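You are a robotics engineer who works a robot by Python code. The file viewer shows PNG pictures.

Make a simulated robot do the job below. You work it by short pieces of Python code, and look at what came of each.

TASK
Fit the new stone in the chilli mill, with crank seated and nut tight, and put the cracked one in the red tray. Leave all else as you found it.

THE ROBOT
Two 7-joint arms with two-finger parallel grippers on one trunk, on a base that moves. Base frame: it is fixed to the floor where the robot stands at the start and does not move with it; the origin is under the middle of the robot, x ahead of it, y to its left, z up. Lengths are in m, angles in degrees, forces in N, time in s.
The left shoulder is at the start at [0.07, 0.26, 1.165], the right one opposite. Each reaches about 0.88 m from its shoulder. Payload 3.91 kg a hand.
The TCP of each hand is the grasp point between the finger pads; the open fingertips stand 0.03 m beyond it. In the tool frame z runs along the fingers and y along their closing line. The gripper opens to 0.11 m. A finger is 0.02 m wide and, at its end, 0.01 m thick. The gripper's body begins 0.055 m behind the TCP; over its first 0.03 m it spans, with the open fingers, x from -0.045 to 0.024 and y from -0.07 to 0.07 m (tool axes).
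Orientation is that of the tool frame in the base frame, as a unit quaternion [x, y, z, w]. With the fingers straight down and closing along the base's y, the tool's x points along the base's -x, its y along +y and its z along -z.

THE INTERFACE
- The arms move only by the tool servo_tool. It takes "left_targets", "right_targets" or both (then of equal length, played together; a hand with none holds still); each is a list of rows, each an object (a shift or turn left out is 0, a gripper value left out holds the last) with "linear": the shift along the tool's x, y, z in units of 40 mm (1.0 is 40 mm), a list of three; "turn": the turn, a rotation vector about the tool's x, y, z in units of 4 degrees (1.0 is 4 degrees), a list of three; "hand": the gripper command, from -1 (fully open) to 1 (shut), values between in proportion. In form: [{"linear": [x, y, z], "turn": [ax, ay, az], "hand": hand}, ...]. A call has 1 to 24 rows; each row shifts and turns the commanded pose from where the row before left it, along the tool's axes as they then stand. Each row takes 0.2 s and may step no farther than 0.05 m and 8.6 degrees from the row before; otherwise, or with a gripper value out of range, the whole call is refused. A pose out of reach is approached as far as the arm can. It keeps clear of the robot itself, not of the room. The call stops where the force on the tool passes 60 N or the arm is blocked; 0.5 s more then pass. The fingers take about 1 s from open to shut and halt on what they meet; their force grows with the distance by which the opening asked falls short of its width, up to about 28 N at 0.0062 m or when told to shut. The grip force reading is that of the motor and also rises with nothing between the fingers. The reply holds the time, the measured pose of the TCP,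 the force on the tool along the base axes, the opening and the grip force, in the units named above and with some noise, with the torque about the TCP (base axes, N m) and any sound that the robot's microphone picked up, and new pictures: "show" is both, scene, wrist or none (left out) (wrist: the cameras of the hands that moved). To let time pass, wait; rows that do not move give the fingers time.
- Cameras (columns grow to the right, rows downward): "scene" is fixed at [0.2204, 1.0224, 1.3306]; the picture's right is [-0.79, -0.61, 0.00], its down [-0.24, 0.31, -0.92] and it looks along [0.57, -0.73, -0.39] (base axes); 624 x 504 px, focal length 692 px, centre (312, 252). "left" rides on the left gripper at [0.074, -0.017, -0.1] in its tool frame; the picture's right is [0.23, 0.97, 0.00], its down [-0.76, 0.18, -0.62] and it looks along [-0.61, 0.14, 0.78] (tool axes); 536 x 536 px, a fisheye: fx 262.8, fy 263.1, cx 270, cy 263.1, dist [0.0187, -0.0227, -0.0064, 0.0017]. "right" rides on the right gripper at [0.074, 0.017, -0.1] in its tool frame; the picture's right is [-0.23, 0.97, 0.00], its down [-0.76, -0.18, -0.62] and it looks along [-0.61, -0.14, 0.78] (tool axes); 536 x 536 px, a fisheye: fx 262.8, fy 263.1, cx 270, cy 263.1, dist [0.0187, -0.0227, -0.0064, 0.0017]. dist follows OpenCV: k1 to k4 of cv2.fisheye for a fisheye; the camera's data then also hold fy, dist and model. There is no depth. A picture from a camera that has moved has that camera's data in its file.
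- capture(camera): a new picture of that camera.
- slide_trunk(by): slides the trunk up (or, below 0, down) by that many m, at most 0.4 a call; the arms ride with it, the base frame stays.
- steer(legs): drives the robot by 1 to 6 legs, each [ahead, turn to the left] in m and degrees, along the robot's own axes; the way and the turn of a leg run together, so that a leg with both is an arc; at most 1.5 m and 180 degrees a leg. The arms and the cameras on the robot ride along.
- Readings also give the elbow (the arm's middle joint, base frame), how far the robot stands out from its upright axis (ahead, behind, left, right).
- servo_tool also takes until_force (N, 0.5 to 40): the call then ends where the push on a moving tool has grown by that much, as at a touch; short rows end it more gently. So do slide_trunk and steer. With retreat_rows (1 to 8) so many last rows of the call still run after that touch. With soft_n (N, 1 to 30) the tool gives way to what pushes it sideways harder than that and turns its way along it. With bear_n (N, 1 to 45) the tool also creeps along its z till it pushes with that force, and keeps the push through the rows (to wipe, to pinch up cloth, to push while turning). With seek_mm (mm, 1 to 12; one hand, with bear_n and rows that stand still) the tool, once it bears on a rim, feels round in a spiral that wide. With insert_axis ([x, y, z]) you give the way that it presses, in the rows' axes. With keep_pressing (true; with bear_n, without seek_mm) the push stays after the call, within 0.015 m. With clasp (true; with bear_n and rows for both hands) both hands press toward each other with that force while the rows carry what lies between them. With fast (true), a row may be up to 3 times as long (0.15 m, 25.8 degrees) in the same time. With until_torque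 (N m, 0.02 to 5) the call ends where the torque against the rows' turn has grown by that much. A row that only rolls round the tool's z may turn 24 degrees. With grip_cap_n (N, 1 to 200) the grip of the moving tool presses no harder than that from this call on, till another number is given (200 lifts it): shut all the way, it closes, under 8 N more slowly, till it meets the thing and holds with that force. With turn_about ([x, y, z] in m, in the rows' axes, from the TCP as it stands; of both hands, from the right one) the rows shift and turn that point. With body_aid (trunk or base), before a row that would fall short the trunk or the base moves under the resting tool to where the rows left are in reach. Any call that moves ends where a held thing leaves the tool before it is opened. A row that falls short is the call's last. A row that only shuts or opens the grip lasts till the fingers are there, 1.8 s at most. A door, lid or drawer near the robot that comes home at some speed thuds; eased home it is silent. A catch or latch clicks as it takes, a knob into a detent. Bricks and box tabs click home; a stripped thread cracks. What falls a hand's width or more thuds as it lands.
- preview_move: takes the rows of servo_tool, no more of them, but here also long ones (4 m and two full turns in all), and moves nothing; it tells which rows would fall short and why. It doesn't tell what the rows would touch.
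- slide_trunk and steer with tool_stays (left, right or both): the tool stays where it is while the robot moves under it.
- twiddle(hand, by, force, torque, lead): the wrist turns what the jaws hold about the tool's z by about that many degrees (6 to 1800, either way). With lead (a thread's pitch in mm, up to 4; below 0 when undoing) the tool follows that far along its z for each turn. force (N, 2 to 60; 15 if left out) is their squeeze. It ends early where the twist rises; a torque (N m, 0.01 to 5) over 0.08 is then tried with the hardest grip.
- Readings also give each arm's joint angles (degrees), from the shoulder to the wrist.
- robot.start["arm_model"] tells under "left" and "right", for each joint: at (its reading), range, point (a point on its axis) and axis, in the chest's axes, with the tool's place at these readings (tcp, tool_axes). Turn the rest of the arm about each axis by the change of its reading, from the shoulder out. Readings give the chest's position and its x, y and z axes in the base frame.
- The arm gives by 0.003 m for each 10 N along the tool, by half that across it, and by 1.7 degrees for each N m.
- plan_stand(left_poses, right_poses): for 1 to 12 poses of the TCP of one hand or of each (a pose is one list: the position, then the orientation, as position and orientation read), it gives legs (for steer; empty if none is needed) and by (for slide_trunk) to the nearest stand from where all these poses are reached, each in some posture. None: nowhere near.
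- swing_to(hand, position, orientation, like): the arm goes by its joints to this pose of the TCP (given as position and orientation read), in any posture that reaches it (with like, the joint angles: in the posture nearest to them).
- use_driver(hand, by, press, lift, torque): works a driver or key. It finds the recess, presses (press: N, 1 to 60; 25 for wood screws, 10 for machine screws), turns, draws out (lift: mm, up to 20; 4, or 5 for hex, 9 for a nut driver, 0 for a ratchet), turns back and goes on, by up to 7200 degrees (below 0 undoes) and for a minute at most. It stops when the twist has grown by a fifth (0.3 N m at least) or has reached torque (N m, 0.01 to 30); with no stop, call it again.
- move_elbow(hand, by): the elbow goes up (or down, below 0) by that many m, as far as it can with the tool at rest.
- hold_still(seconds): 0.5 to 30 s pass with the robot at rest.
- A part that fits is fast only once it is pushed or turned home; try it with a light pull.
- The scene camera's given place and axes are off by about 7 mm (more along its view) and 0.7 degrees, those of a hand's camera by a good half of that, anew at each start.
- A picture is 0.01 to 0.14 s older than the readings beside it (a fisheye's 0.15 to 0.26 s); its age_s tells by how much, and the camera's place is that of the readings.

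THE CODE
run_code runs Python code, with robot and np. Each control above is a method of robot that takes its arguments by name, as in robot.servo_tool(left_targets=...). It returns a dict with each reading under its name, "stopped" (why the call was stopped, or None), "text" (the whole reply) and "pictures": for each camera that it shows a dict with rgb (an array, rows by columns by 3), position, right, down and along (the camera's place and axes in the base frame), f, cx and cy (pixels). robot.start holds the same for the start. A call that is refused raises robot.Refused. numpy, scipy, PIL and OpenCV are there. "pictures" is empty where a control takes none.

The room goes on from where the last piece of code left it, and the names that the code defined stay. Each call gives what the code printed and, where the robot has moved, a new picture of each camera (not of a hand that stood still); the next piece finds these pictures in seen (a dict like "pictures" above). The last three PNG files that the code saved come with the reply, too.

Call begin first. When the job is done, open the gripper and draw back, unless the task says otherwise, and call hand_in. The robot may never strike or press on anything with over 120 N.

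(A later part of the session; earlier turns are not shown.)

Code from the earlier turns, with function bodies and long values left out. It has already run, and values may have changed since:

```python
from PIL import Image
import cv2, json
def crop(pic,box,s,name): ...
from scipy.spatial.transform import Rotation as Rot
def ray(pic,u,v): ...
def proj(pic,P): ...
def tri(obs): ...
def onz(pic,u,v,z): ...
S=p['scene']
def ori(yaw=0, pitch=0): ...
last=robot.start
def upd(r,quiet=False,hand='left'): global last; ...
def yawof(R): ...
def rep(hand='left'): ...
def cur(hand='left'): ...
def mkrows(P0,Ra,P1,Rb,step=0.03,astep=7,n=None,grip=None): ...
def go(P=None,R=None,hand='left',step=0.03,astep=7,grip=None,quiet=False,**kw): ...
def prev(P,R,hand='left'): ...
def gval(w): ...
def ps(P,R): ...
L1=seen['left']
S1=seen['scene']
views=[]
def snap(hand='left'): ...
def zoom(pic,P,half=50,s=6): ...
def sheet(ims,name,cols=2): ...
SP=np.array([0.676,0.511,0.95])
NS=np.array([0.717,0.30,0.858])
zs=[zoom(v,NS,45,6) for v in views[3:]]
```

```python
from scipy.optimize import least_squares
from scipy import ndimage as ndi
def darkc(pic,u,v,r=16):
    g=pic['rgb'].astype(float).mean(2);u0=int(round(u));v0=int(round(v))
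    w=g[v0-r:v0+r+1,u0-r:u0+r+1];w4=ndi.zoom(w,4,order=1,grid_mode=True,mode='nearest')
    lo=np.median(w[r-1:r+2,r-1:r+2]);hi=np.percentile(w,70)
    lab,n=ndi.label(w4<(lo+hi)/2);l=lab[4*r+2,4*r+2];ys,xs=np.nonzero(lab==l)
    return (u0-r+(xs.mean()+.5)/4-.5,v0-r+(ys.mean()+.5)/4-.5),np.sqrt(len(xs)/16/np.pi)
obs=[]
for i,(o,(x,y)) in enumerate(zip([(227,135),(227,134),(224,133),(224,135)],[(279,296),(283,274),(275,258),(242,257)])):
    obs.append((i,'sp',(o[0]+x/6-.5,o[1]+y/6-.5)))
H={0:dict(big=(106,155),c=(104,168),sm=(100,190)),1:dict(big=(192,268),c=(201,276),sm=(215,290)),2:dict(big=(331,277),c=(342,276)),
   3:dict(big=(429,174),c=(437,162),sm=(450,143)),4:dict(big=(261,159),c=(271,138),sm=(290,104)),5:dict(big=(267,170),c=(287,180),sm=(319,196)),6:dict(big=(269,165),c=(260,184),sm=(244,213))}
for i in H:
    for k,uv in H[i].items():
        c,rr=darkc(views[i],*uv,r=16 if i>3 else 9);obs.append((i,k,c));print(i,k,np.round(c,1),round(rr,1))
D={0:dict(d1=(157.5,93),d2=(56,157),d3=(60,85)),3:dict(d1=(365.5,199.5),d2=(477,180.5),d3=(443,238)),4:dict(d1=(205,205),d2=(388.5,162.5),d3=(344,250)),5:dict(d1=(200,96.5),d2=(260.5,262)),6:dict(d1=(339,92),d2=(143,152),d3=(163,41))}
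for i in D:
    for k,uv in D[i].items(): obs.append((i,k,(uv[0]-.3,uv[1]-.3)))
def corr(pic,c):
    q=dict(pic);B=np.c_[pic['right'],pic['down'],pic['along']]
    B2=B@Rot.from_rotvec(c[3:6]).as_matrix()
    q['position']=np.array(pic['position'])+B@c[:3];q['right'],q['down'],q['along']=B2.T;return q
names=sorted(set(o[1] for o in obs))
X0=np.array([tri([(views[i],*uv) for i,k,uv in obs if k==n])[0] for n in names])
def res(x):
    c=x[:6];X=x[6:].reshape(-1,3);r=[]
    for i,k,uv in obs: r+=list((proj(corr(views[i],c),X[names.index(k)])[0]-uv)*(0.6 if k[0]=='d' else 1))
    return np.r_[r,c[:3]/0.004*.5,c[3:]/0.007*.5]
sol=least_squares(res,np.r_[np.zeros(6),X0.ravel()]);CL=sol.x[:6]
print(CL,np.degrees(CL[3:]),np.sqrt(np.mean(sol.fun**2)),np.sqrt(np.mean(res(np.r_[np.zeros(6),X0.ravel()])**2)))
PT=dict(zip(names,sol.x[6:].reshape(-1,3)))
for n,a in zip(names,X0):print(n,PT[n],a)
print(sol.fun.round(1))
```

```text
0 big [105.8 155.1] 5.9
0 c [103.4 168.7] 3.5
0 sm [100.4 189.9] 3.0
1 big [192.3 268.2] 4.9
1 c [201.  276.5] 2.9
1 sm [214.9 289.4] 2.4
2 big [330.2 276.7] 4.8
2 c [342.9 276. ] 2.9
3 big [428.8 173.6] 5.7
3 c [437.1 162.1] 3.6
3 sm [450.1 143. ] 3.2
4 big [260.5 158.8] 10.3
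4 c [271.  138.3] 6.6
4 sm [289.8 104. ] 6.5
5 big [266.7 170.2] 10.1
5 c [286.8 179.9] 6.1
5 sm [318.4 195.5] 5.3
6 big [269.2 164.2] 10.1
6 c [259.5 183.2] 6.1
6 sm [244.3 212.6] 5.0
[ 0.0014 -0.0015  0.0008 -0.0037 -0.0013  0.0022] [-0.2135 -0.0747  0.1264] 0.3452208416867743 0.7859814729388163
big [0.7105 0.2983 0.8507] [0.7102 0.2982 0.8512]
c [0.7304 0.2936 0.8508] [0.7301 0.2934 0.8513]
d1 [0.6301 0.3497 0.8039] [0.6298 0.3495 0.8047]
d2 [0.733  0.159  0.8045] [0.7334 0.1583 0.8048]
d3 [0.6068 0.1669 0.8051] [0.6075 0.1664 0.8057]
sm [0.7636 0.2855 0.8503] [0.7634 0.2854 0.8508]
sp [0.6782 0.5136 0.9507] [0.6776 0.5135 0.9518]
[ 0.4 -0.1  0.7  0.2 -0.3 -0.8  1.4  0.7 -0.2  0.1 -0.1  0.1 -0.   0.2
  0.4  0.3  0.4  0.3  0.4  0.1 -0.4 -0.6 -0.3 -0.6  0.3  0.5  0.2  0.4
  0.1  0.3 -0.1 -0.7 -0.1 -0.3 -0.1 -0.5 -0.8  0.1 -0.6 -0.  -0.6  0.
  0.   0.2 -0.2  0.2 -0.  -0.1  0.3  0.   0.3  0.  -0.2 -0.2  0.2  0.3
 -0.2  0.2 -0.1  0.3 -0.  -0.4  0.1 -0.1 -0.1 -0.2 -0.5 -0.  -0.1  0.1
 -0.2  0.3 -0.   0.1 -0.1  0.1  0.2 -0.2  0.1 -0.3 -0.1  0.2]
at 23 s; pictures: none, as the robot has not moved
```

```python
V=[corr(v,CL) for v in views]
_snap=snap
def snap(hand='left'):
    q=_snap(hand);return corr(q,CL) if hand=='left' else q
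from PIL import ImageDraw
def rect(pic,C,z,half=0.06,n=540,grid=0.01,gain=1.0,marks=()):
    # top-down picture of plane z: x up, y to the left
    a=np.linspace(half,-half,n);Y,X=np.meshgrid(C[1]+a,C[0]+a)
    uv=proj(pic,np.c_[X.ravel(),Y.ravel(),np.full(n*n,z)]).astype(np.float32).reshape(n,n,2)
    im=cv2.remap(pic['rgb'].astype(np.uint8),uv[...,0],uv[...,1],cv2.INTER_CUBIC)
    im=Image.fromarray(np.clip(im*gain,0,255).astype(np.uint8));d=ImageDraw.Draw(im)
    k=(n-1)/(2*half)
    if grid:
        for gx in np.arange(-10,11)*grid:
            for gy in np.arange(-10,11)*grid:
                px=(n-1)/2-gy*k;py=(n-1)/2-gx*k;s=4 if gx==0 and gy==0 else 1
                d.line((px-s,py,px+s,py),fill=(0,255,255));d.line((px,py-s,px,py+s),fill=(0,255,255))
    for m in marks:
        px=(n-1)/2-(m[1]-C[1])*k;py=(n-1)/2-(m[0]-C[0])*k;r=m[2]*k;d.ellipse((px-r,py-r,px+r,py+r),outline=(0,255,0))
    return im
SP=PT['sp'];NS=PT['c']
sheet([rect(V[i],NS,NS[2],0.05) for i in (4,5,6,3)],'a.png')
# wing tips
o=[(227,135),(227,134),(224,133),(224,135)]
def zp(i,x,y,s=6): return (V[i],o[i][0]+x/s-.5,o[i][1]+y/s-.5)
print('wingA',tri([zp(0,138,278),zp(1,715-540,386),zp(2,305,950-540),zp(3,925-540,860-540)]))
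print('wingB',tri([zp(0,417,368),zp(1,942-540,205),zp(2,244,665-540),zp(3,632-540,780-540)]))
print('old feed',tri([zp(0,415,268),zp(1,925-540,122),zp(2,253,605-540),zp(3,655-540,692-540)]))
print('crack1',tri([zp(0,333,108),zp(1,728-540,100),zp(2,132,762-540),zp(3,738-540+0,860-540+0)][:3]))
print('crack2',tri([zp(0,400,70),zp(1,730-540,37),zp(2,68,731-540),zp(3,680-540,897-540)][:3]))
print('handle top',tri([(V[0],176,179),(V[1],743-536,252),(V[2],1357-1072,271),(V[3],353,762-536)]))
sheet([rect(V[i],SP,0.9235,0.06,gain=1.6) for i in range(4)],'b.png')
```

```text
wingA (array([0.6765, 0.4941, 0.9586]), array([0.0003, 0.0007, 0.0004, 0.001 ]))
wingB (array([0.6803, 0.5337, 0.9594]), array([0.0009, 0.0009, 0.0005, 0.0011]))
old feed (array([0.6803, 0.5345, 0.9219]), array([0.0013, 0.0009, 0.0016, 0.0009]))
crack1 (array([0.6564, 0.5166, 0.9247]), array([0.0005, 0.0011, 0.0008]))
crack2 (array([0.6492, 0.5244, 0.9252]), array([0.0005, 0.0002, 0.0007]))
handle top (array([0.6711, 0.4441, 0.9888]), array([0.0017, 0.0013, 0.0008, 0.0005]))
at 23 s; pictures: a.png, b.png
```

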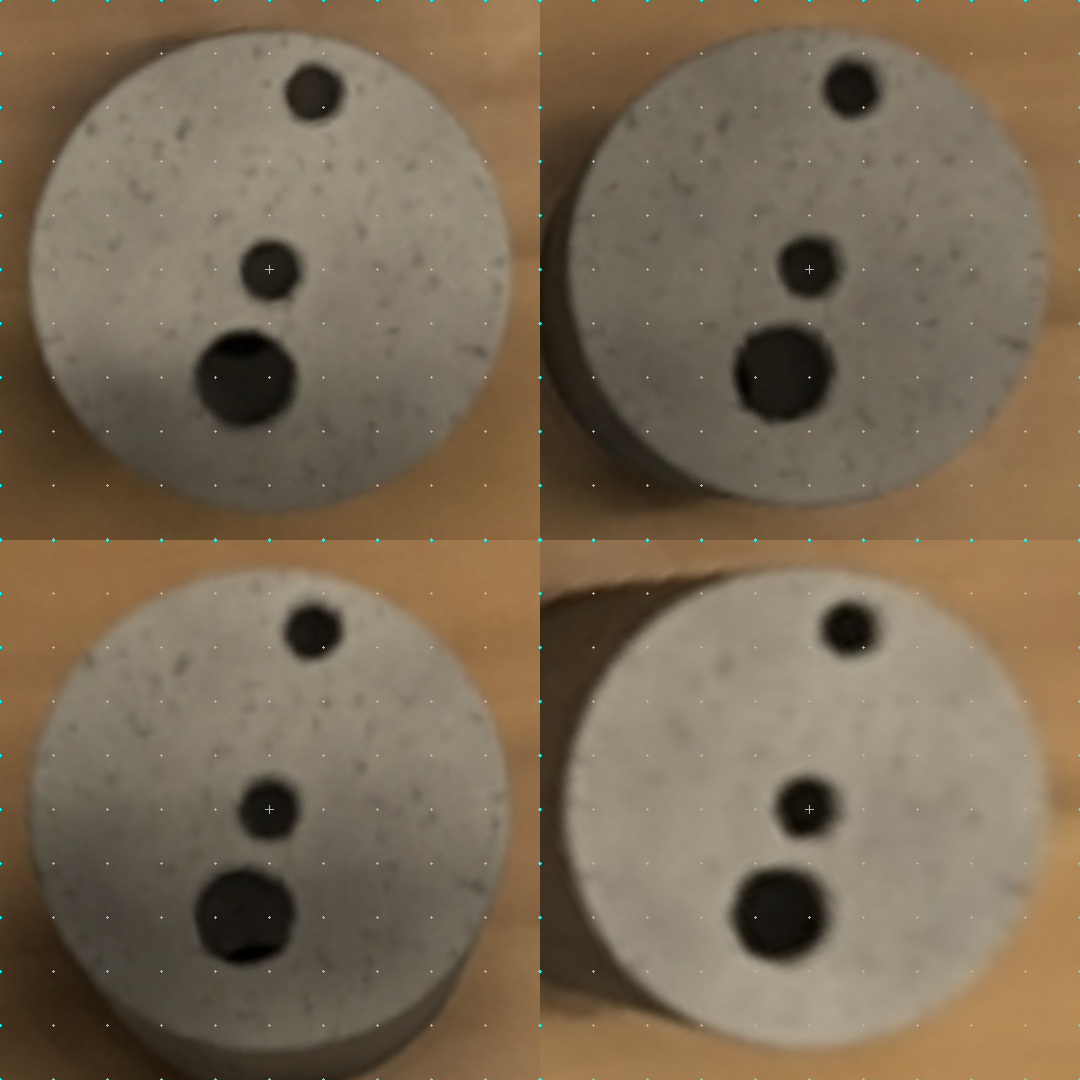

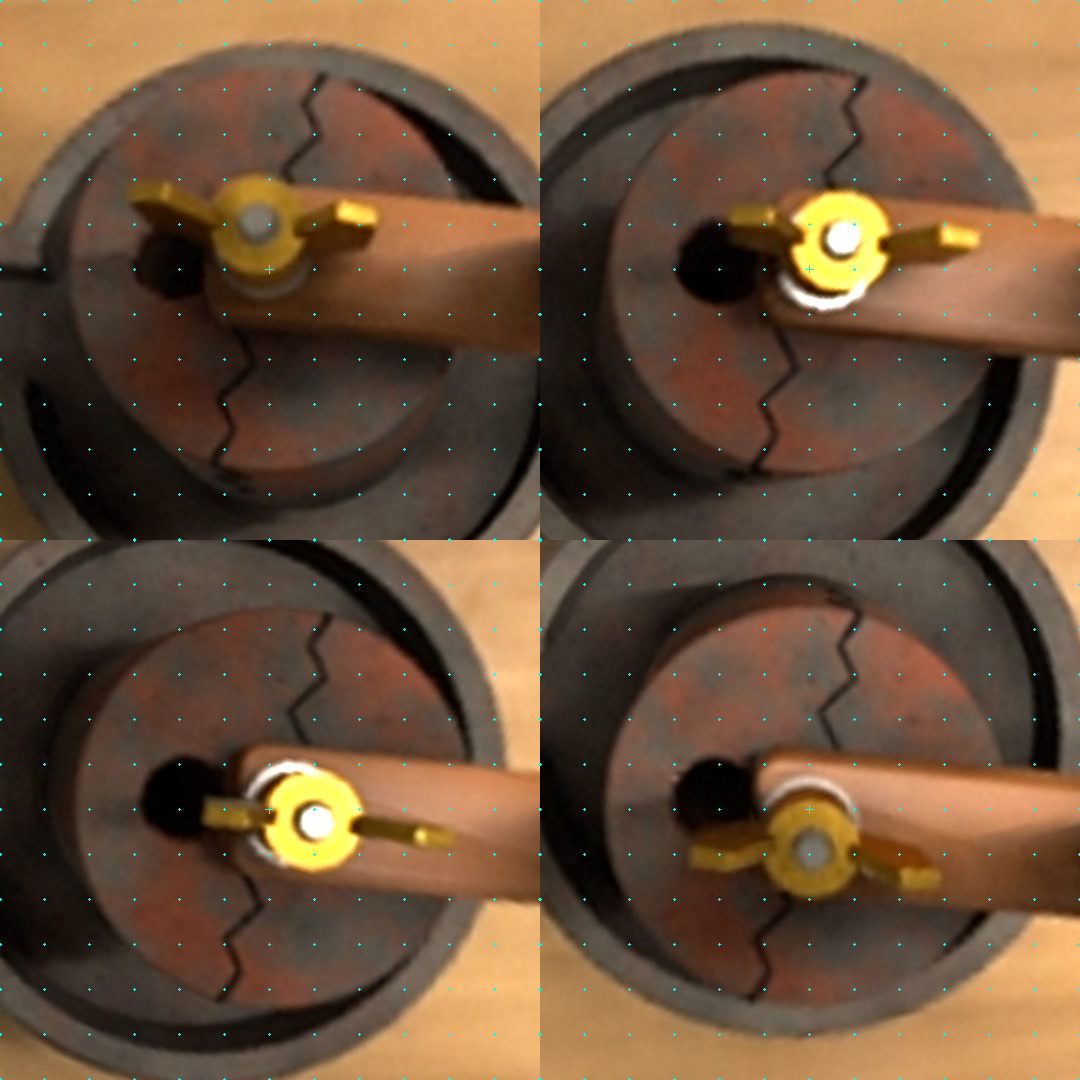

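```python
LP=[ps([0.678,0.514,0.97],ori(-95)),ps([0.678,0.514,1.06],ori(84)),ps([0.55,0.5,0.835],ori(-95))]
RP=[ps([0.678,0.514,0.92],ori(-95)),ps([0.678,0.514,1.08],ori(-95)),ps([0.73,0.294,0.84],ori(0)),ps([0.93,0.18,0.95],ori(0)),ps([0.93,0.18,1.05],ori(0))]
print(robot.plan_stand(right_poses=RP)['text'])
print(robot.plan_stand(left_poses=LP+LP[:2],right_poses=RP)['text'])
print(robot.plan_stand(left_poses=RP)['text'])
print(last['stands out'],last['left_elbow'],last['right_elbow'])
```

```text
legs: [[0.0, 76.0], [0.3092, 0.0], [0.0, -61.0]]
by: 0.0
legs: [[0.0, 71.6], [0.2372, 0.0], [0.0, -41.6]]
by: 0.0
legs: [[0.0, -26.6], [0.1677, 0.0], [0.0, 26.6]]
by: 0.0
[0.566, 0.284, 0.544, 0.324] [0.5535, 0.4604, 1.3173] [0.5942, -0.1761, 1.3458]
at 23 s; pictures: scene
```

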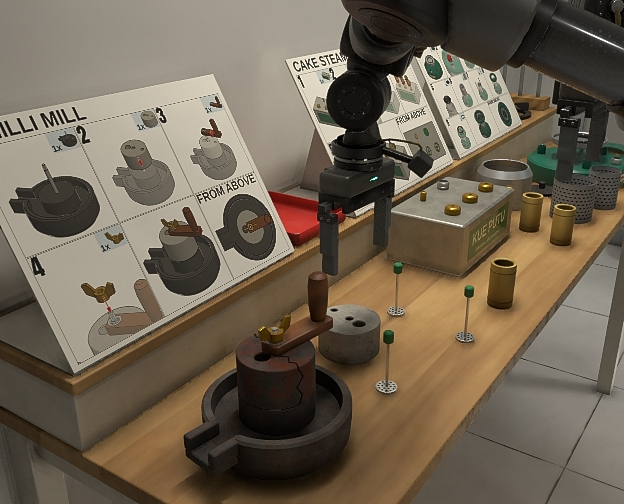

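```python
go([0.70,0.31,1.11],ori(-20),quiet=True)
go([0.63,0.34,1.12],ori(-30))
upd(robot.steer(legs=[[-0.2,0],[0,40],[0.355,0],[0,-18]]))
print(last['robot x, y, heading'],last['stands out'],last['right_position'],last['left_elbow'],last['right_elbow'])
```

```text
t=25.7 stop=None pos=[0.6296 0.3419 1.12  ] yaw=-29.8 z=[ 0.0039 -0.001  -1.    ] F=[0.2, 0.1, -0.4] M=[-0.01, 0.01, -0.01] w=0.11 gf=0.0 q=[-29.7, 137.9, 46.4, 119.6, -71.8, 36.6, 126.8]
   | left joints allow a turn about the tool's z of: [300.0, -40.0]
t=32.5 stop=None pos=[0.5532 0.7014 1.1207] yaw=-8.4 z=[-0.0037  0.0043 -1.    ] F=[0.9, 0.1, 0.0] M=[0.02, 0.0, 0.0] w=0.11 gf=0.1 q=[-29.8, 138.2, 46.2, 119.3, -71.7, 36.9, 126.7]
[0.2799, 0.2298, 21.6] [0.482, 0.284, 0.576, 0.324] [0.5504, 0.3889, 1.0821] [0.3149, 0.7769, 1.4118] [0.7048, 0.2041, 1.3479]
at 32 s; pictures: scene, right, left
```

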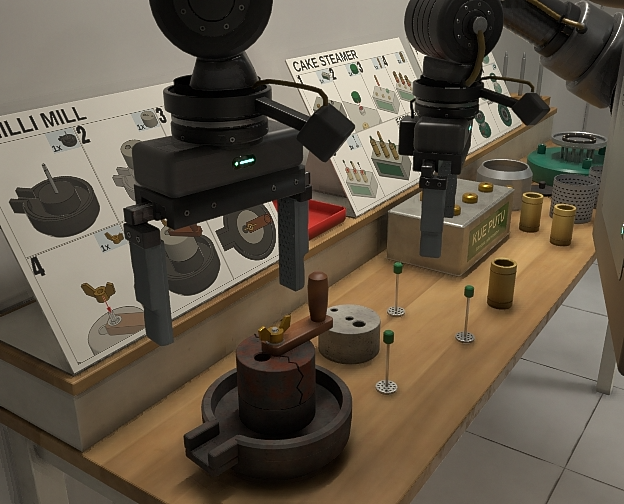

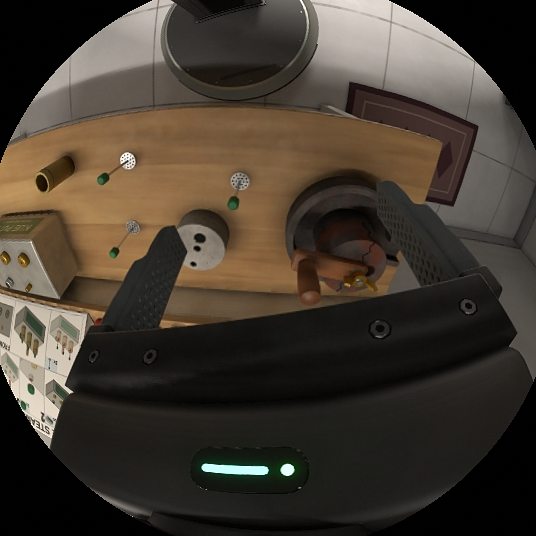

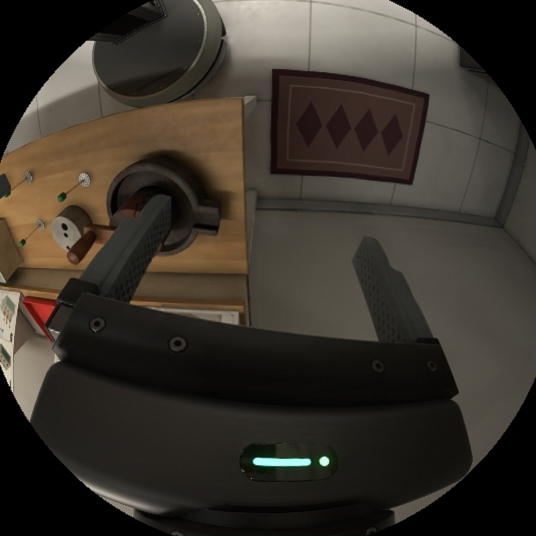

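```python
rviews=[]
for P,yw,keep in (([0.70,0.30,1.08],0,1),([0.73,0.294,0.98],0,1),([0.73,0.294,0.98],-90,1),([0.71,0.294,0.98],-180,1),([0.71,0.294,1.06],-100,1),([0.88,0.17,1.08],-5,1)):
    go(P,ori(yw),hand='right')
    rviews.append(snap('right'))
print(last['right_elbow'])
sheet([Image.fromarray(v['rgb']) for v in rviews],'b.png',3)
```

```text
t=34.3 stop=None pos=[0.6995 0.3001 1.0808] yaw=-0.1 z=[-0.002 -0.006 -1.   ] F=[0.6, -0.2, 0.0] M=[-0.02, 0.0, -0.03] w=0.1099 gf=0.0 q=[128.0, 14.3, -102.8, 117.0, -70.1, 31.6, -144.6]
   | right joints allow a turn about the tool's z of: [310.0, -30.0]
t=36.0 stop=None pos=[0.73   0.2932 0.9805] yaw=-0.1 z=[ 0.004 -0.002 -1.   ] F=[-0.1, 0.4, -0.5] M=[-0.05, 0.03, -0.03] w=0.1099 gf=0.1 q=[117.0, 14.6, -110.5, 117.2, -66.6, 17.1, -147.2]
   | right joints allow a turn about the tool's z of: [320.0, -20.0]
t=39.6 stop=None pos=[0.7292 0.2952 0.9805] yaw=-89.7 z=[ 0.0014  0.0071 -1.    ] F=[0.2, -0.1, -1.0] M=[0.03, 0.02, -0.04] w=0.1099 gf=0.0 q=[114.8, 15.4, -107.6, 116.8, -69.3, 16.4, -58.2]
   | right joints allow a turn about the tool's z of: [230.0, -110.0]
t=43.0 stop=None pos=[0.7102 0.2941 0.9798] yaw=179.9 z=[-0.002  0.    -1.   ] F=[-0.2, -0.1, -0.4] M=[-0.02, 0.02, -0.01] w=0.1099 gf=0.2 q=[114.2, 14.6, -105.5, 120.2, -70.3, 15.7, 36.6]
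   | right joints allow a turn about the tool's z of: [130.0, -210.0]
t=46.4 stop=None pos=[0.7091 0.2949 1.0603] yaw=-100.1 z=[ 0.0013 -0.0015 -1.    ] F=[-0.6, 0.4, 0.5] M=[0.01, -0.01, 0.0] w=0.1099 gf=0.0 q=[126.1, 15.2, -105.0, 117.9, -68.8, 28.2, -45.1]
   | right joints allow a turn about the tool's z of: [210.0, -130.0]
t=50.8 stop=None pos=[0.8777 0.1729 1.0798] yaw=-6.1 z=[ 0.0019 -0.0021 -1.    ] F=[-0.1, 0.7, -0.2] M=[0.0, -0.01, 0.02] w=0.1099 gf=0.1 q=[140.5, 20.7, -146.6, 100.3, -49.0, 39.9, -172.2]
   | right joints allow a turn about the tool's z of: [350.0, 0.0]
[0.7096, -0.0083, 1.4245]
at 51 s; pictures: scene, right, b.png
```

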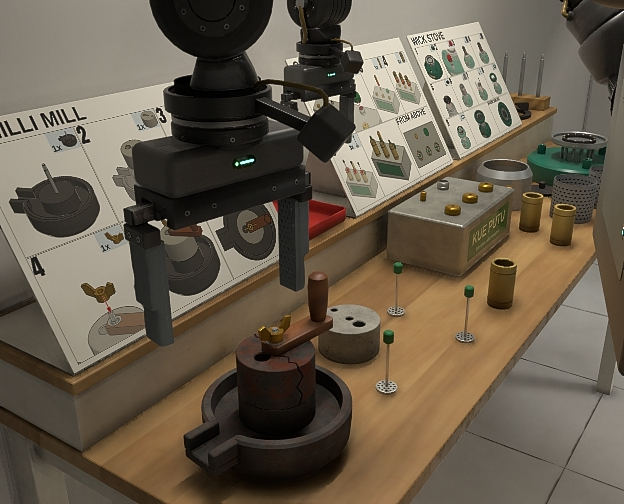

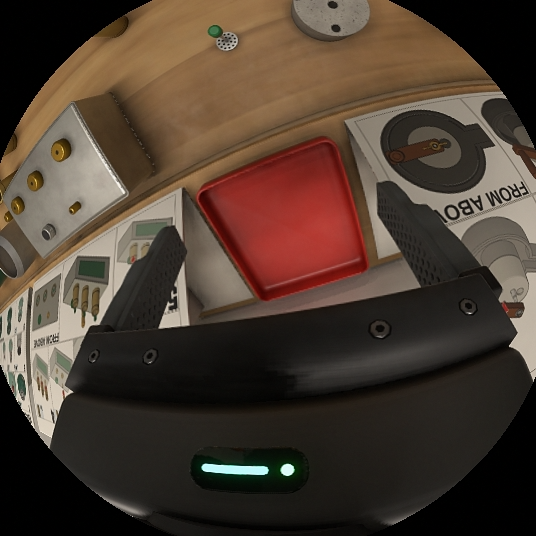

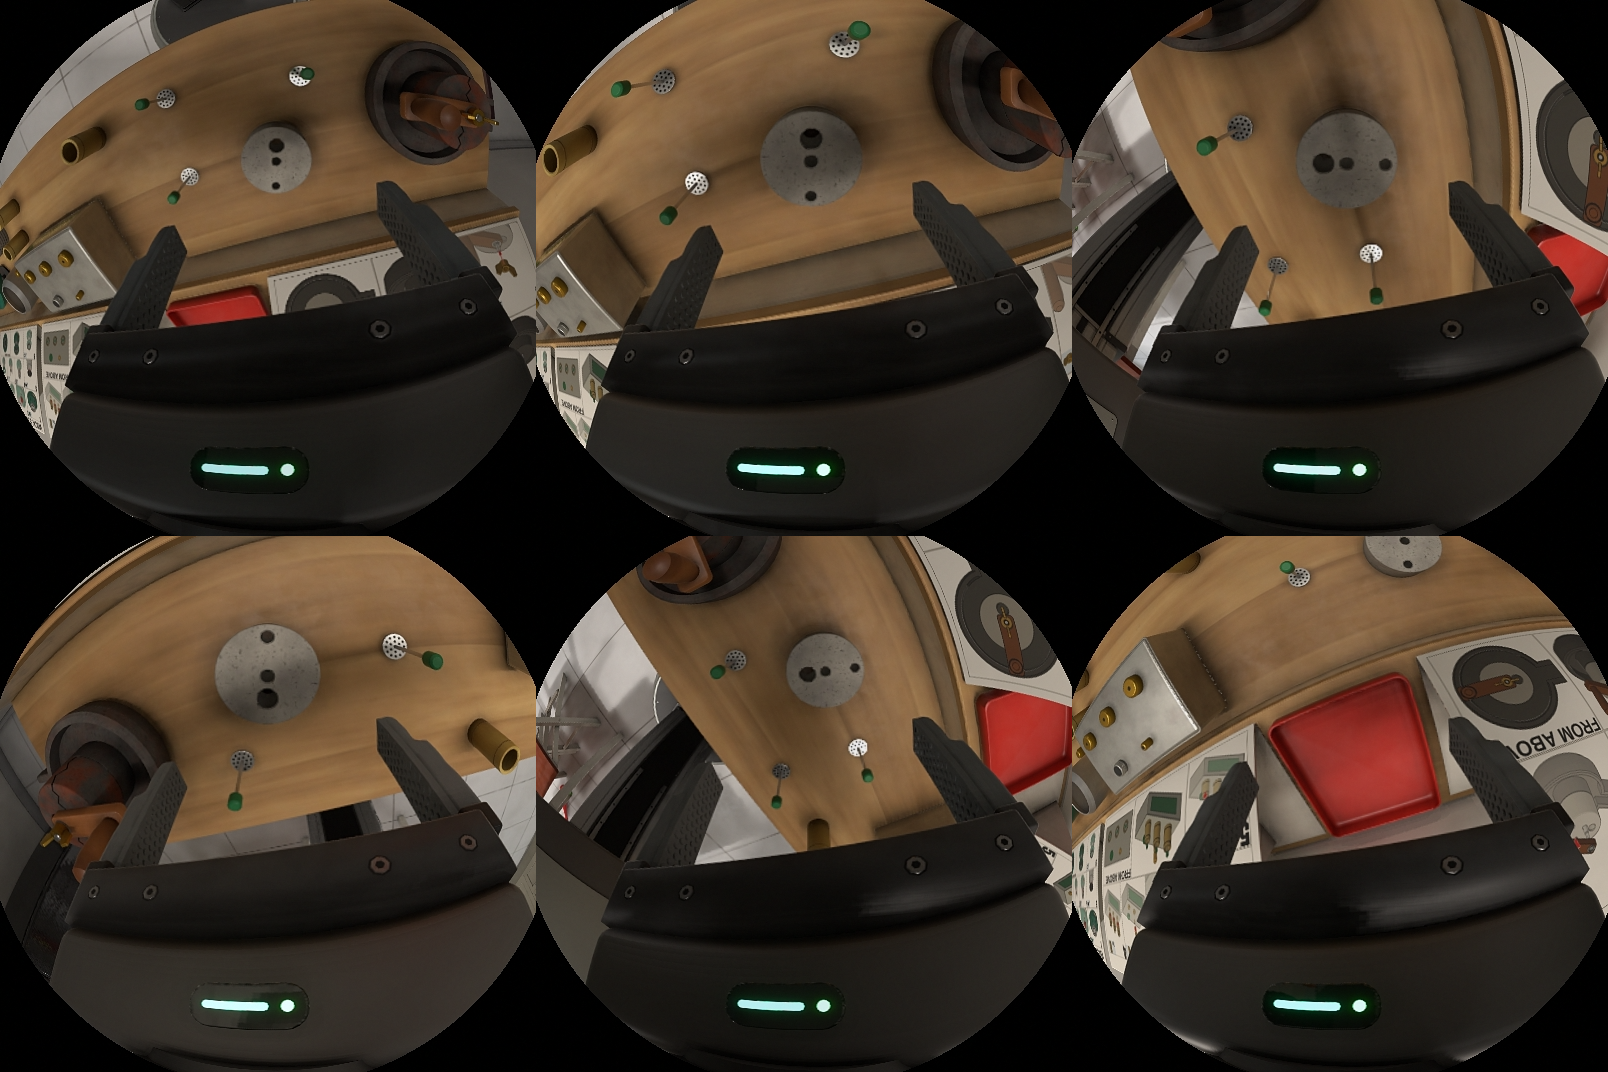

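```python
H={0:dict(big=(276,145),c=(276,162),sm=(276,186)),1:dict(big=(275,138),c=(275,161),sm=(275,196)),2:dict(big=(251,162),c=(275,163),sm=(313,164)),
   3:dict(big=(267,162),c=(267,139),sm=(267,101)),4:dict(big=(271,138),c=(289,135),sm=(319,131))}
obs=[]
for i in H:
    for k,uv in H[i].items():
        c,rr=darkc(rviews[i],*uv,r=14 if 0<i<4 else 10);obs.append((i,k,c));print(i,k,np.round(c,1),round(rr,1))
obs.append((5,'sm',darkc(rviews[5],335.5,28.5,8)[0]))
D={0:dict(d2=(189.5,177),d3=(165.5,99)),1:dict(d2=(160.5,183.5),d3=(127.5,82)),2:dict(d1=(168,127.5),d2=(299,253.5),d3=(205,266)),3:dict(d1=(243,225),d2=(395,110.5)),4:dict(d1=(199,124.5),d2=(322,212),d3=(245,235)),5:dict(d2=(227,41.5))}
for i in D:
    for k,uv in D[i].items(): obs.append((i,k,(uv[0]-.4,uv[1]-.4)))
names=sorted(set(o[1] for o in obs))
X0=np.array([tri([(rviews[i],*uv) for i,k,uv in obs if k==n])[0] for n in names])
def res(x):
    c=x[:6];X=x[6:].reshape(-1,3);r=[]
    for i,k,uv in obs: r+=list((proj(corr(rviews[i],c),X[names.index(k)])[0]-uv)*(0.6 if k[0]=='d' else 1))
    return np.r_[r,c[:3]/0.004*.5,c[3:]/0.007*.5]
sol=least_squares(res,np.r_[np.zeros(6),X0.ravel()]);CR=sol.x[:6]
print(CR,np.degrees(CR[3:]),np.sqrt(np.mean(sol.fun**2)),np.sqrt(np.mean(res(np.r_[np.zeros(6),X0.ravel()])**2)))
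PTR=dict(zip(names,sol.x[6:].reshape(-1,3)))
for n,a in zip(names,X0):print(n,PTR[n],PT[n])
def snap(hand='left'):
    return corr(_snap(hand),CL if hand=='left' else CR)
RV=[corr(v,CR) for v in rviews]
print('corner front right',tri([(RV[5],199,192),(RV[0],168,307),(S,345,209)]))
print('corner front left',tri([(RV[5],331,139),(RV[0],258,288),(S,298,234)]))
for uv in [(199,192),(331,139),(368,268),(262,301)]: print(onz(RV[5],*uv,0.92))
for uv in [(345,121),(183,188)]: print('card',onz(RV[5],*uv,0.90))
```

```text
0 big [276. 145.] 7.3
0 c [275.8 160.9] 4.4
0 sm [275.4 185.4] 3.8
1 big [274.8 138.4] 10.9
1 c [274.5 161. ] 6.6
1 sm [274.4 195.6] 5.4
2 big [251.1 163. ] 10.5
2 c [274.3 163.3] 6.9
2 sm [312.9 164.4] 6.2
3 big [267.  162.2] 10.5
3 c [267.3 140.1] 7.4
3 sm [267.  100.4] 6.8
4 big [271.2 137.9] 8.0
4 c [288.9 135. ] 5.1
4 sm [318.4 131.3] 4.6
[-0.0007  0.0037  0.0044 -0.0099 -0.0066 -0.0025] [-0.5661 -0.3781 -0.1414] 0.3805667427696908 2.548834811863523
big [0.7094 0.3001 0.8536] [0.7105 0.2983 0.8507]
c [0.7293 0.2953 0.8544] [0.7304 0.2936 0.8508]
d1 [0.6283 0.3508 0.81  ] [0.6301 0.3497 0.8039]
d2 [0.7322 0.1607 0.8106] [0.733  0.159  0.8045]
d3 [0.607  0.1692 0.8131] [0.6068 0.1669 0.8051]
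sm [0.7627 0.2875 0.854 ] [0.7636 0.2855 0.8503]
corner front right (array([0.8844, 0.0851, 0.9262]), array([0.0043, 0.0027, 0.0056]))
corner front left (array([0.8729, 0.2323, 0.9272]), array([0.006 , 0.0065, 0.007 ]))
[0.8906 0.0834 0.92  ]
[0.8809 0.2322 0.92  ]
[1.0608 0.2458 0.92  ]
[1.073 0.089 0.92 ]
card [0.8707 0.2548 0.9   ]
card [0.8845 0.0589 0.9   ]
at 51 s; pictures: none, as the robot has not moved
```

```python
go([0.74,0.17,1.09],ori(-50),hand='right')
NP=np.array([0.56,0.585])
go([0.56,0.60,1.05],ori(-5),grip=gval(0.02))
go([*NP,0.88],ori(-5))
P,R=cur()
go([*NP,0.845],ori(-5))
go([*NP,0.82],ori(-5),step=0.002,until_force=3)
upd(robot.hold_still(seconds=0.6))
zt_L=cur()[0][2]
go([*NP,0.90],ori(-5))
```

```text
t=53.5 stop=None pos=[0.7398 0.1681 1.0893] yaw=-50.2 z=[ 0.0028 -0.0035 -1.    ] F=[0.1, 0.3, 0.3] M=[0.0, 0.0, 0.01] w=0.1099 gf=0.0 q=[139.4, 32.5, -118.0, 127.9, -65.5, 32.6, -106.4]
   | right joints allow a turn about the tool's z of: [280.0, -60.0]
t=55.2 stop=None pos=[0.5582 0.5981 1.0502] yaw=-4.9 z=[ 0.0038 -0.0042 -1.    ] F=[-0.3, 0.9, -0.2] M=[-0.04, 0.04, -0.01] w=0.0203 gf=0.1 q=[-42.4, 145.1, 57.6, 133.4, -62.0, 25.6, 157.6]
   | left joints allow a turn about the tool's z of: [330.0, -10.0]
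t=56.6 stop=None pos=[0.5609 0.5905 0.9159] yaw=-4.9 z=[ 0.002  -0.0001 -1.    ] F=[-0.1, 0.0, -0.3] M=[-0.04, 0.0, -0.01] w=0.0203 gf=0.1 q=[-66.8, 146.7, 59.0, 134.0, -64.1, 2.0, 159.6]
   | left hand out of reach, approached as far as the arm can: row 5 (row 5: joint 1, 2 at its end (1 is at the shoulder); short by 0.008 m and 0.0 degrees)
   | left joints allow a turn about the tool's z of: [330.0, -10.0]
t=57.3 stop=None pos=[0.5602 0.5909 0.9128] yaw=-4.9 z=[ 0.0019 -0.0021 -1.    ] F=[0.3, 0.0, -0.7] M=[-0.01, 0.0, 0.01] w=0.0203 gf=0.1 q=[-67.2, 146.6, 58.7, 134.1, -63.9, 1.4, 159.6]
   | left hand out of reach, approached as far as the arm can: row 1 (row 1: joint 1, 2 at its end (1 is at the shoulder); short by 0.02 m and 0.0 degrees)
   | left joints allow a turn about the tool's z of: [330.0, -10.0]
t=59.5 stop=None pos=[0.5583 0.5946 0.9009] yaw=-4.9 z=[ 0.0076 -0.0083 -0.9999] F=[0.4, -0.7, -0.3] M=[-0.01, -0.03, 0.0] w=0.0203 gf=0.1 q=[-66.5, 146.7, 55.0, 133.9, -60.6, -0.4, 158.3]
   | left hand out of reach, approached as far as the arm can: row 4 (row 4: joint 1, 2 at its end (1 is at the shoulder); short by 0.004 m and 0.0 degrees)
   | left joints allow a turn about the tool's z of: [330.0, -10.0]
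t=60.1 stop=None pos=[0.5584 0.5944 0.9011] yaw=-4.9 z=[ 0.0076 -0.0083 -0.9999] F=[0.3, 0.3, -0.1] M=[0.0, 0.03, -0.01] w=0.0203 gf=0.1 q=[-66.5, 146.7, 55.0, 133.9, -60.6, -0.4, 158.3]
t=60.5 stop=None pos=[0.5568 0.5941 0.9006] yaw=-4.9 z=[ 0.0035 -0.0122 -0.9999] F=[-0.2, 0.8, -0.3] M=[-0.02, -0.02, 0.01] w=0.0203 gf=0.1 q=[-66.5, 146.7, 55.0, 133.7, -60.5, 0.1, 158.0]
   | left hand out of reach, approached as far as the arm can: row 1 (row 1: joint 1, 2 at its end (1 is at the shoulder); short by 0.009 m and 1.0 degrees)
   | left joints allow a turn about the tool's z of: [330.0, -10.0]
at 60 s; pictures: scene, right, left
```

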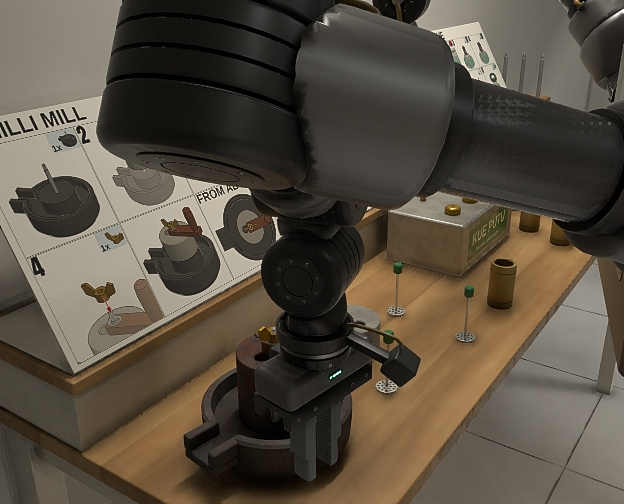

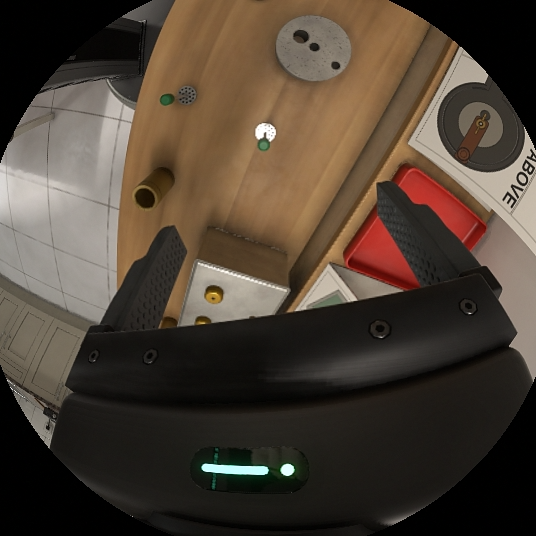

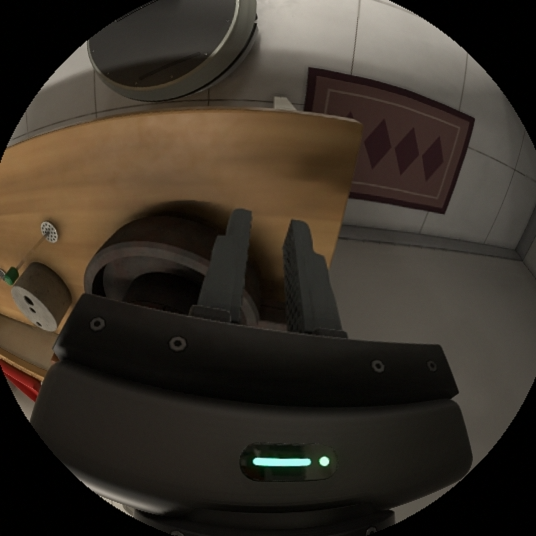

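```python
go([0.558,0.594,0.97],ori(-10))
upd(robot.slide_trunk(by=-0.13,tool_stays='both'));rep('right')
print(last['chest position'],last['left_elbow'],last['right_elbow'])
prev([*NP,0.825],ori(-10))
```

```text
t=61.5 stop=None pos=[0.5591 0.5936 0.9724] yaw=-10.1 z=[ 0.0038 -0.0023 -1.    ] F=[-0.3, 0.5, 0.0] M=[0.0, 0.01, 0.02] w=0.0203 gf=0.1 q=[-55.4, 146.1, 57.4, 135.6, -61.8, 11.5, 154.9]
   | left joints allow a turn about the tool's z of: [320.0, -10.0]
t=63.8 stop=None pos=[0.5596 0.594  0.9725] yaw=-10.0 z=[ 0.0038 -0.0023 -1.    ] F=[-0.1, 0.4, 0.3] M=[0.02, 0.01, -0.01] w=0.0203 gf=0.1 q=[-39.0, 144.4, 63.9, 130.4, -67.6, 34.1, 150.7]
t=63.8 stop=None pos=[0.741  0.1682 1.0906] yaw=-50.2 z=[ 0.0018 -0.0008 -1.    ] F=[-0.9, 0.2, -0.1] M=[-0.02, 0.03, -0.02] w=0.1099 gf=0.1 q=[153.7, 28.5, -118.4, 113.0, -75.2, 52.1, -121.5]
[0.2767, 0.2269, 1.0375] [0.3754, 0.7592, 1.2811] [0.6512, -0.075, 1.3407]
every row is in reach
at 64 s; pictures: scene, left
```

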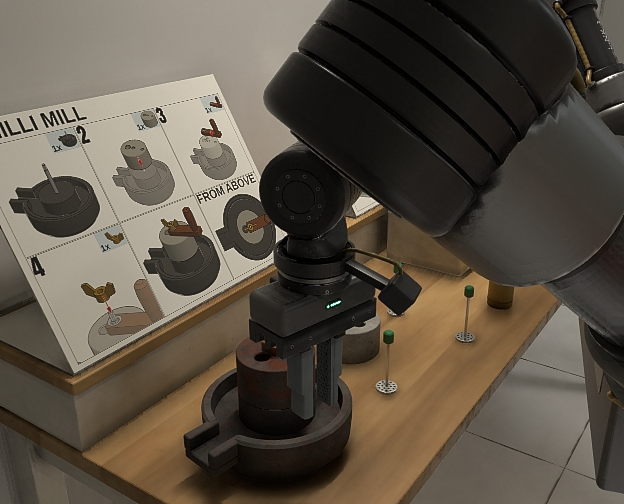

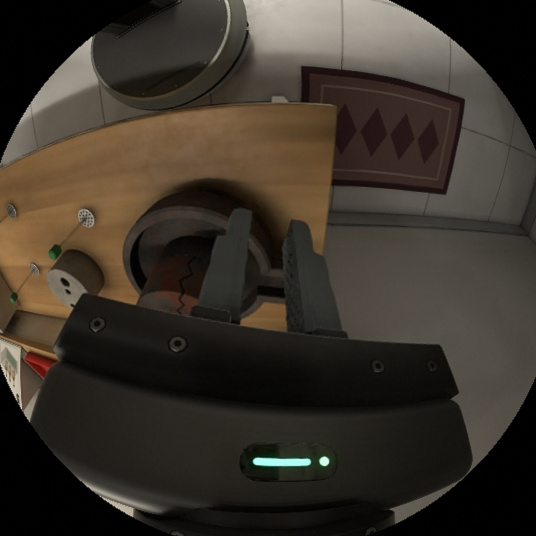

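```python
NP=np.array([0.555,0.59])
go([*NP,0.85],ori(-10),step=0.02,until_force=6)
go([*NP,0.82],ori(-10),step=0.002,until_force=3)
upd(robot.hold_still(seconds=0.6))
zt_L=cur()[0][2]
go([*NP,0.98],ori(-10))
```

```text
t=69.1 stop=None pos=[0.5533 0.5899 0.8476] yaw=-10.0 z=[ 0.0038 -0.0023 -1.    ] F=[-0.3, 0.2, -0.2] M=[0.03, 0.01, 0.0] w=0.0203 gf=0.0 q=[-54.9, 145.9, 58.8, 137.0, -62.4, 12.3, 156.5]
   | left joints allow a turn about the tool's z of: [330.0, -10.0]
t=71.9 stop=stopped in row 11 (left hand): the force on the tool changed by as much as was asked; the commanded pose now lies on the row's line, as far along as the tool got pos=[0.5559 0.5888 0.8305] yaw=-10.2 z=[-0.0016  0.0042 -1.    ] F=[-0.1, -0.1, 0.5] M=[0.0, 0.0, 0.03] w=0.0203 gf=0.0 q=[-57.3, 147.1, 57.4, 136.4, -61.7, 9.4, 156.6]
   | left joints allow a turn about the tool's z of: [320.0, -10.0]
   | stopped in row 11 (left hand): the force on the tool changed by as much as was asked; the commanded pose now lies on the row's line, as far along as the tool got
t=72.5 stop=None pos=[0.5559 0.5888 0.8305] yaw=-10.2 z=[-0.0016  0.0042 -1.    ] F=[0.8, 0.1, -0.4] M=[0.0, -0.01, 0.02] w=0.0203 gf=0.0 q=[-57.3, 147.1, 57.4, 136.4, -61.7, 9.4, 156.6]
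t=74.0 stop=None pos=[0.5566 0.591  0.981 ] yaw=-10.0 z=[-0.0023 -0.0038 -1.    ] F=[0.5, -0.2, -0.5] M=[0.01, 0.01, 0.03] w=0.0206 gf=0.1 q=[-37.1, 144.8, 63.8, 130.2, -67.4, 36.5, 150.9]
   | left joints allow a turn about the tool's z of: [320.0, -20.0]
at 74 s; pictures: scene, left
```

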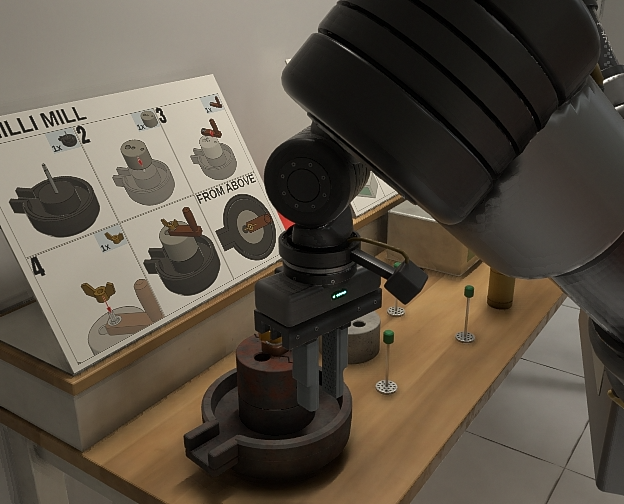

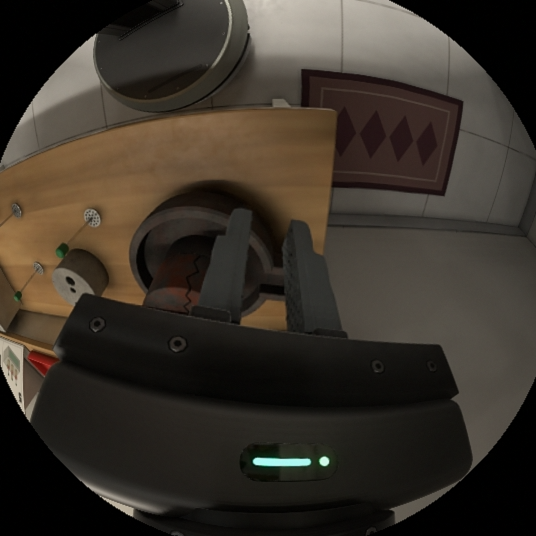

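```python
def err(P,R,hand='left'):
    P0,Ra=cur(hand);return np.array(P)-P0,np.degrees((R*Ra.inv()).as_rotvec())
def fine(P,R,hand='left',n=3,tol=0.0005,atol=0.25,quiet=False,**kw):
    for i in range(n):
        e,a=err(P,R,hand)
        if np.linalg.norm(e)<tol and np.linalg.norm(a)<atol:break
        r=go(P,R,hand,quiet=True,**kw)
        if r['stopped']:break
    if not quiet: rep(hand)
def gof(P,R,hand='left',**kw):
    r=go(P,R,hand,quiet=True,**kw)
    if not r['stopped']: fine(P,R,hand)
go([0.57,0.58,1.05],ori(-40),grip=gval(0.034),quiet=True)
gof([*SP[:2],1.04],ori(-95.5))
gof([*SP[:2],1.0],ori(-95.5));A=snap()
go([*SP[:2],1.0],ori(-185.5),quiet=True);fine([*SP[:2],1.0],ori(-185.5));B=snap()
gof([*SP[:2],1.0],ori(-275.5));C=snap()
sheet([rect(v,SP,SP[2],0.035,gain=1.3) for v in (A,B,C)],'a.png')
```

```text
t=77.9 stop=None pos=[0.5762 0.5757 1.0452] yaw=-45.0 z=[ 0.0136 -0.0143 -0.9998] F=[0.8, -0.2, 0.0] M=[-0.06, 0.02, 0.02] w=0.0342 gf=0.2 q=[-40.5, 146.6, 79.4, 119.9, -83.4, 43.8, 109.3]
   | left hand out of reach, approached as far as the arm can: row 1 (row 1: joint 2, 5 at its end (1 is at the shoulder); short by 0.014 m and 5.0 degrees)
   | left joints allow a turn about the tool's z of: [280.0, -60.0]
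t=80.1 stop=None pos=[0.5814 0.5724 1.0398] yaw=-49.4 z=[ 0.0159 -0.0227 -0.9996] F=[-0.3, -0.1, 0.3] M=[-0.02, -0.01, 0.0] w=0.0342 gf=0.0 q=[-42.2, 146.9, 80.1, 119.5, -83.1, 42.6, 105.3]
   | left hand out of reach, approached as far as the arm can: row 1 (row 1: joint 2, 5 at its end (1 is at the shoulder); short by 0.016 m and 5.0 degrees)
   | left joints allow a turn about the tool's z of: [270.0, -60.0]
t=83.0 stop=None pos=[0.5889 0.5697 1.0331] yaw=-67.4 z=[ 0.0266 -0.0466 -0.9986] F=[-0.2, -0.6, 0.1] M=[-0.04, 0.01, 0.01] w=0.0342 gf=0.1 q=[-45.1, 146.7, 82.3, 119.2, -83.4, 40.8, 88.1]
   | left hand out of reach, approached as far as the arm can: row 1 (row 1: joint 2, 5 at its end (1 is at the shoulder); short by 0.004 m and 3.0 degrees)
   | left joints allow a turn about the tool's z of: [260.0, -80.0]
t=86.4 stop=None pos=[0.5984 0.5661 1.0265] yaw=-43.2 z=[ 0.051  -0.0503 -0.9974] F=[-0.6, 0.0, 0.1] M=[0.01, 0.02, 0.0] w=0.0342 gf=0.0 q=[-47.3, 146.9, 84.4, 119.1, -83.8, 38.4, 113.2]
   | left hand out of reach, approached as far as the arm can: row 1 (row 1: joint 2, 5 at its end (1 is at the shoulder); short by 0.004 m and 3.0 degrees)
   | left joints allow a turn about the tool's z of: [280.0, -50.0]
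at 87 s; pictures: scene, left, a.png
```

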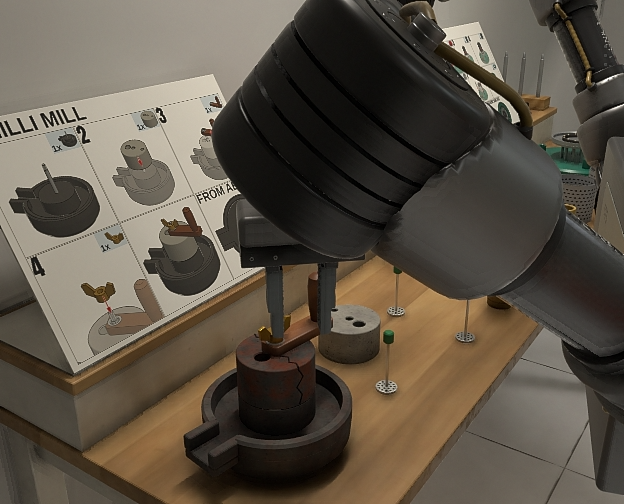

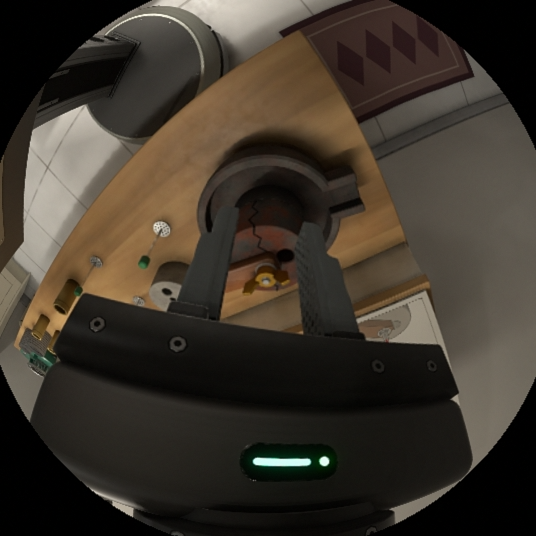

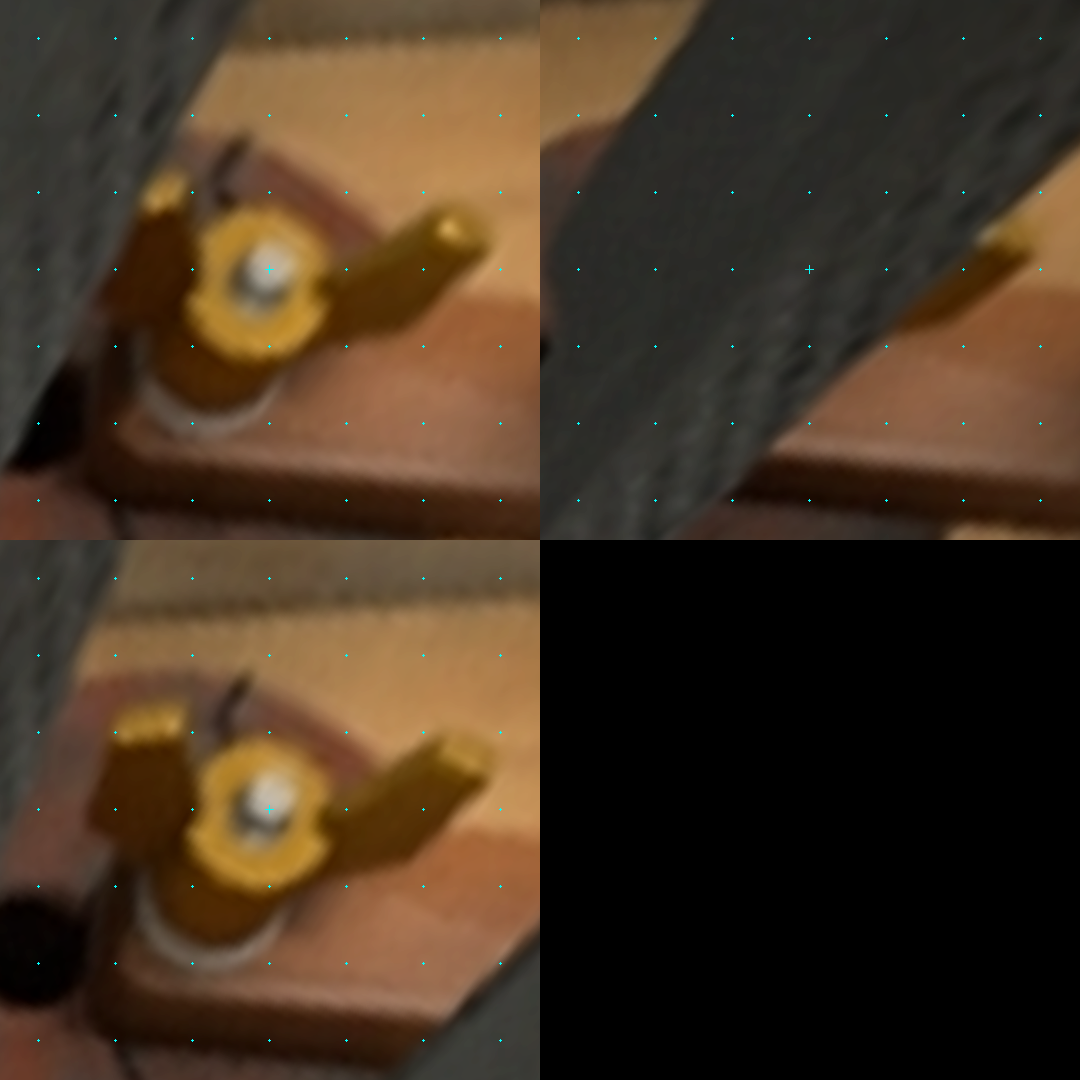

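```python
AM=robot.start['arm_model']
def fk(hand,q):
    m=AM[hand];T=np.eye(4)
    el=None
    for i in range(7):
        a=np.array(m['axis'][i]);a=a/np.linalg.norm(a);pt=np.array(m['point'][i])
        Rm=Rot.from_rotvec(a*np.radians(q[i]-m['at'][i])).as_matrix()
        Ti=np.eye(4);Ti[:3,:3]=Rm;Ti[:3,3]=pt-Rm@pt;T=T@Ti
        if i==3: el=T[:3,:3]@pt+T[:3,3]
    return T[:3,:3]@np.array(m['tcp'])+T[:3,3],T[:3,:3]@np.array(m['tool_axes']).T,el
def chest():
    return np.array(last['chest position']),np.array(last['chest axes']).T
def iks(hand,P,R,ch=None,n=25,seed=0):
    c,Rc=ch or chest();Pl=Rc.T@(np.array(P)-c);Rl=Rc.T@R.as_matrix();rg=np.array(AM[hand]['range']);rng=np.random.default_rng(seed);out=[]
    mid=rg.mean(1);hw=(rg[:,1]-rg[:,0])/2
    def f(q,w):
        p_,r_,_=fk(hand,q)
        return np.r_[(p_-Pl)*1000,(r_[:,2]-Rl[:,2])*300,w*np.exp(-(hw-np.abs(q-mid))[:6]/15),0.01*(q[6]-mid[6])]
    for k in range(n):
        q=rng.uniform(rg[:,0]*.8+mid*.2,rg[:,1]*.8+mid*.2)
        s=least_squares(f,q,args=(3,),bounds=(rg[:,0],rg[:,1]),max_nfev=60)
        if np.linalg.norm(s.fun[:6])<1.5 and not any(np.abs(s.x[:6]-o[1][:6]).max()<10 for o in out):
            out.append(((hw-np.abs(s.x-mid))[:6].min(),s.x,Rc@fk(hand,s.x)[2]+c))
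    return sorted(out,key=lambda o:-o[0])
c,Rc=chest();print(c+Rc@fk('left',last['left_joint angles'])[0],last['left_position'])
for zc in (1.04,1.11,1.17):
  for nm,P in (('nut',[0.678,0.514,0.97]),('high',[0.678,0.514,1.06]),('park',[0.555,0.59,0.83])):
    for m,q,e in iks('left',P,ori(-95),(np.r_[c[:2],zc],Rc),n=10): print(zc,nm,round(m),q.round(0),e.round(2))
```

```text
[0.5981 0.5654 1.0268] [0.5983, 0.5661, 1.0266]
1.04 nut 25 [ 136.   14. -121.  108.  -59.   37.    0.] [0.48 0.65 1.3 ]
1.04 high 22 [ 146.   11. -123.   99.  -62.   51.    0.] [0.44 0.62 1.34]
1.04 park 8 [ 123.   33. -124.  136.  -61.    9.   -0.] [0.45 0.77 1.2 ]
1.04 park 1 [-59. 146.  58. 136. -63.   9.  -1.] [0.45 0.78 1.2 ]
1.11 nut 26 [ 128.   14. -121.  111.  -58.   27.    0.] [0.51 0.67 1.32]
1.11 high 25 [ 139.   13. -121.  106.  -59.   40.    0.] [0.47 0.65 1.38]
1.11 park 10 [ 110.   33. -124.  134.  -62.   -3.   -0.] [0.48 0.78 1.21]
1.17 nut 26 [ 119.   14. -121.  112.  -58.   18.    0.] [0.53 0.68 1.34]
1.17 high 26 [ 131.   14. -121.  110.  -58.   31.    0.] [0.49 0.66 1.41]
1.17 park 15 [ 100.   32. -124.  129.  -62.  -11.   -0.] [0.49 0.78 1.21]
at 87 s; pictures: none, as the robot has not moved
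```

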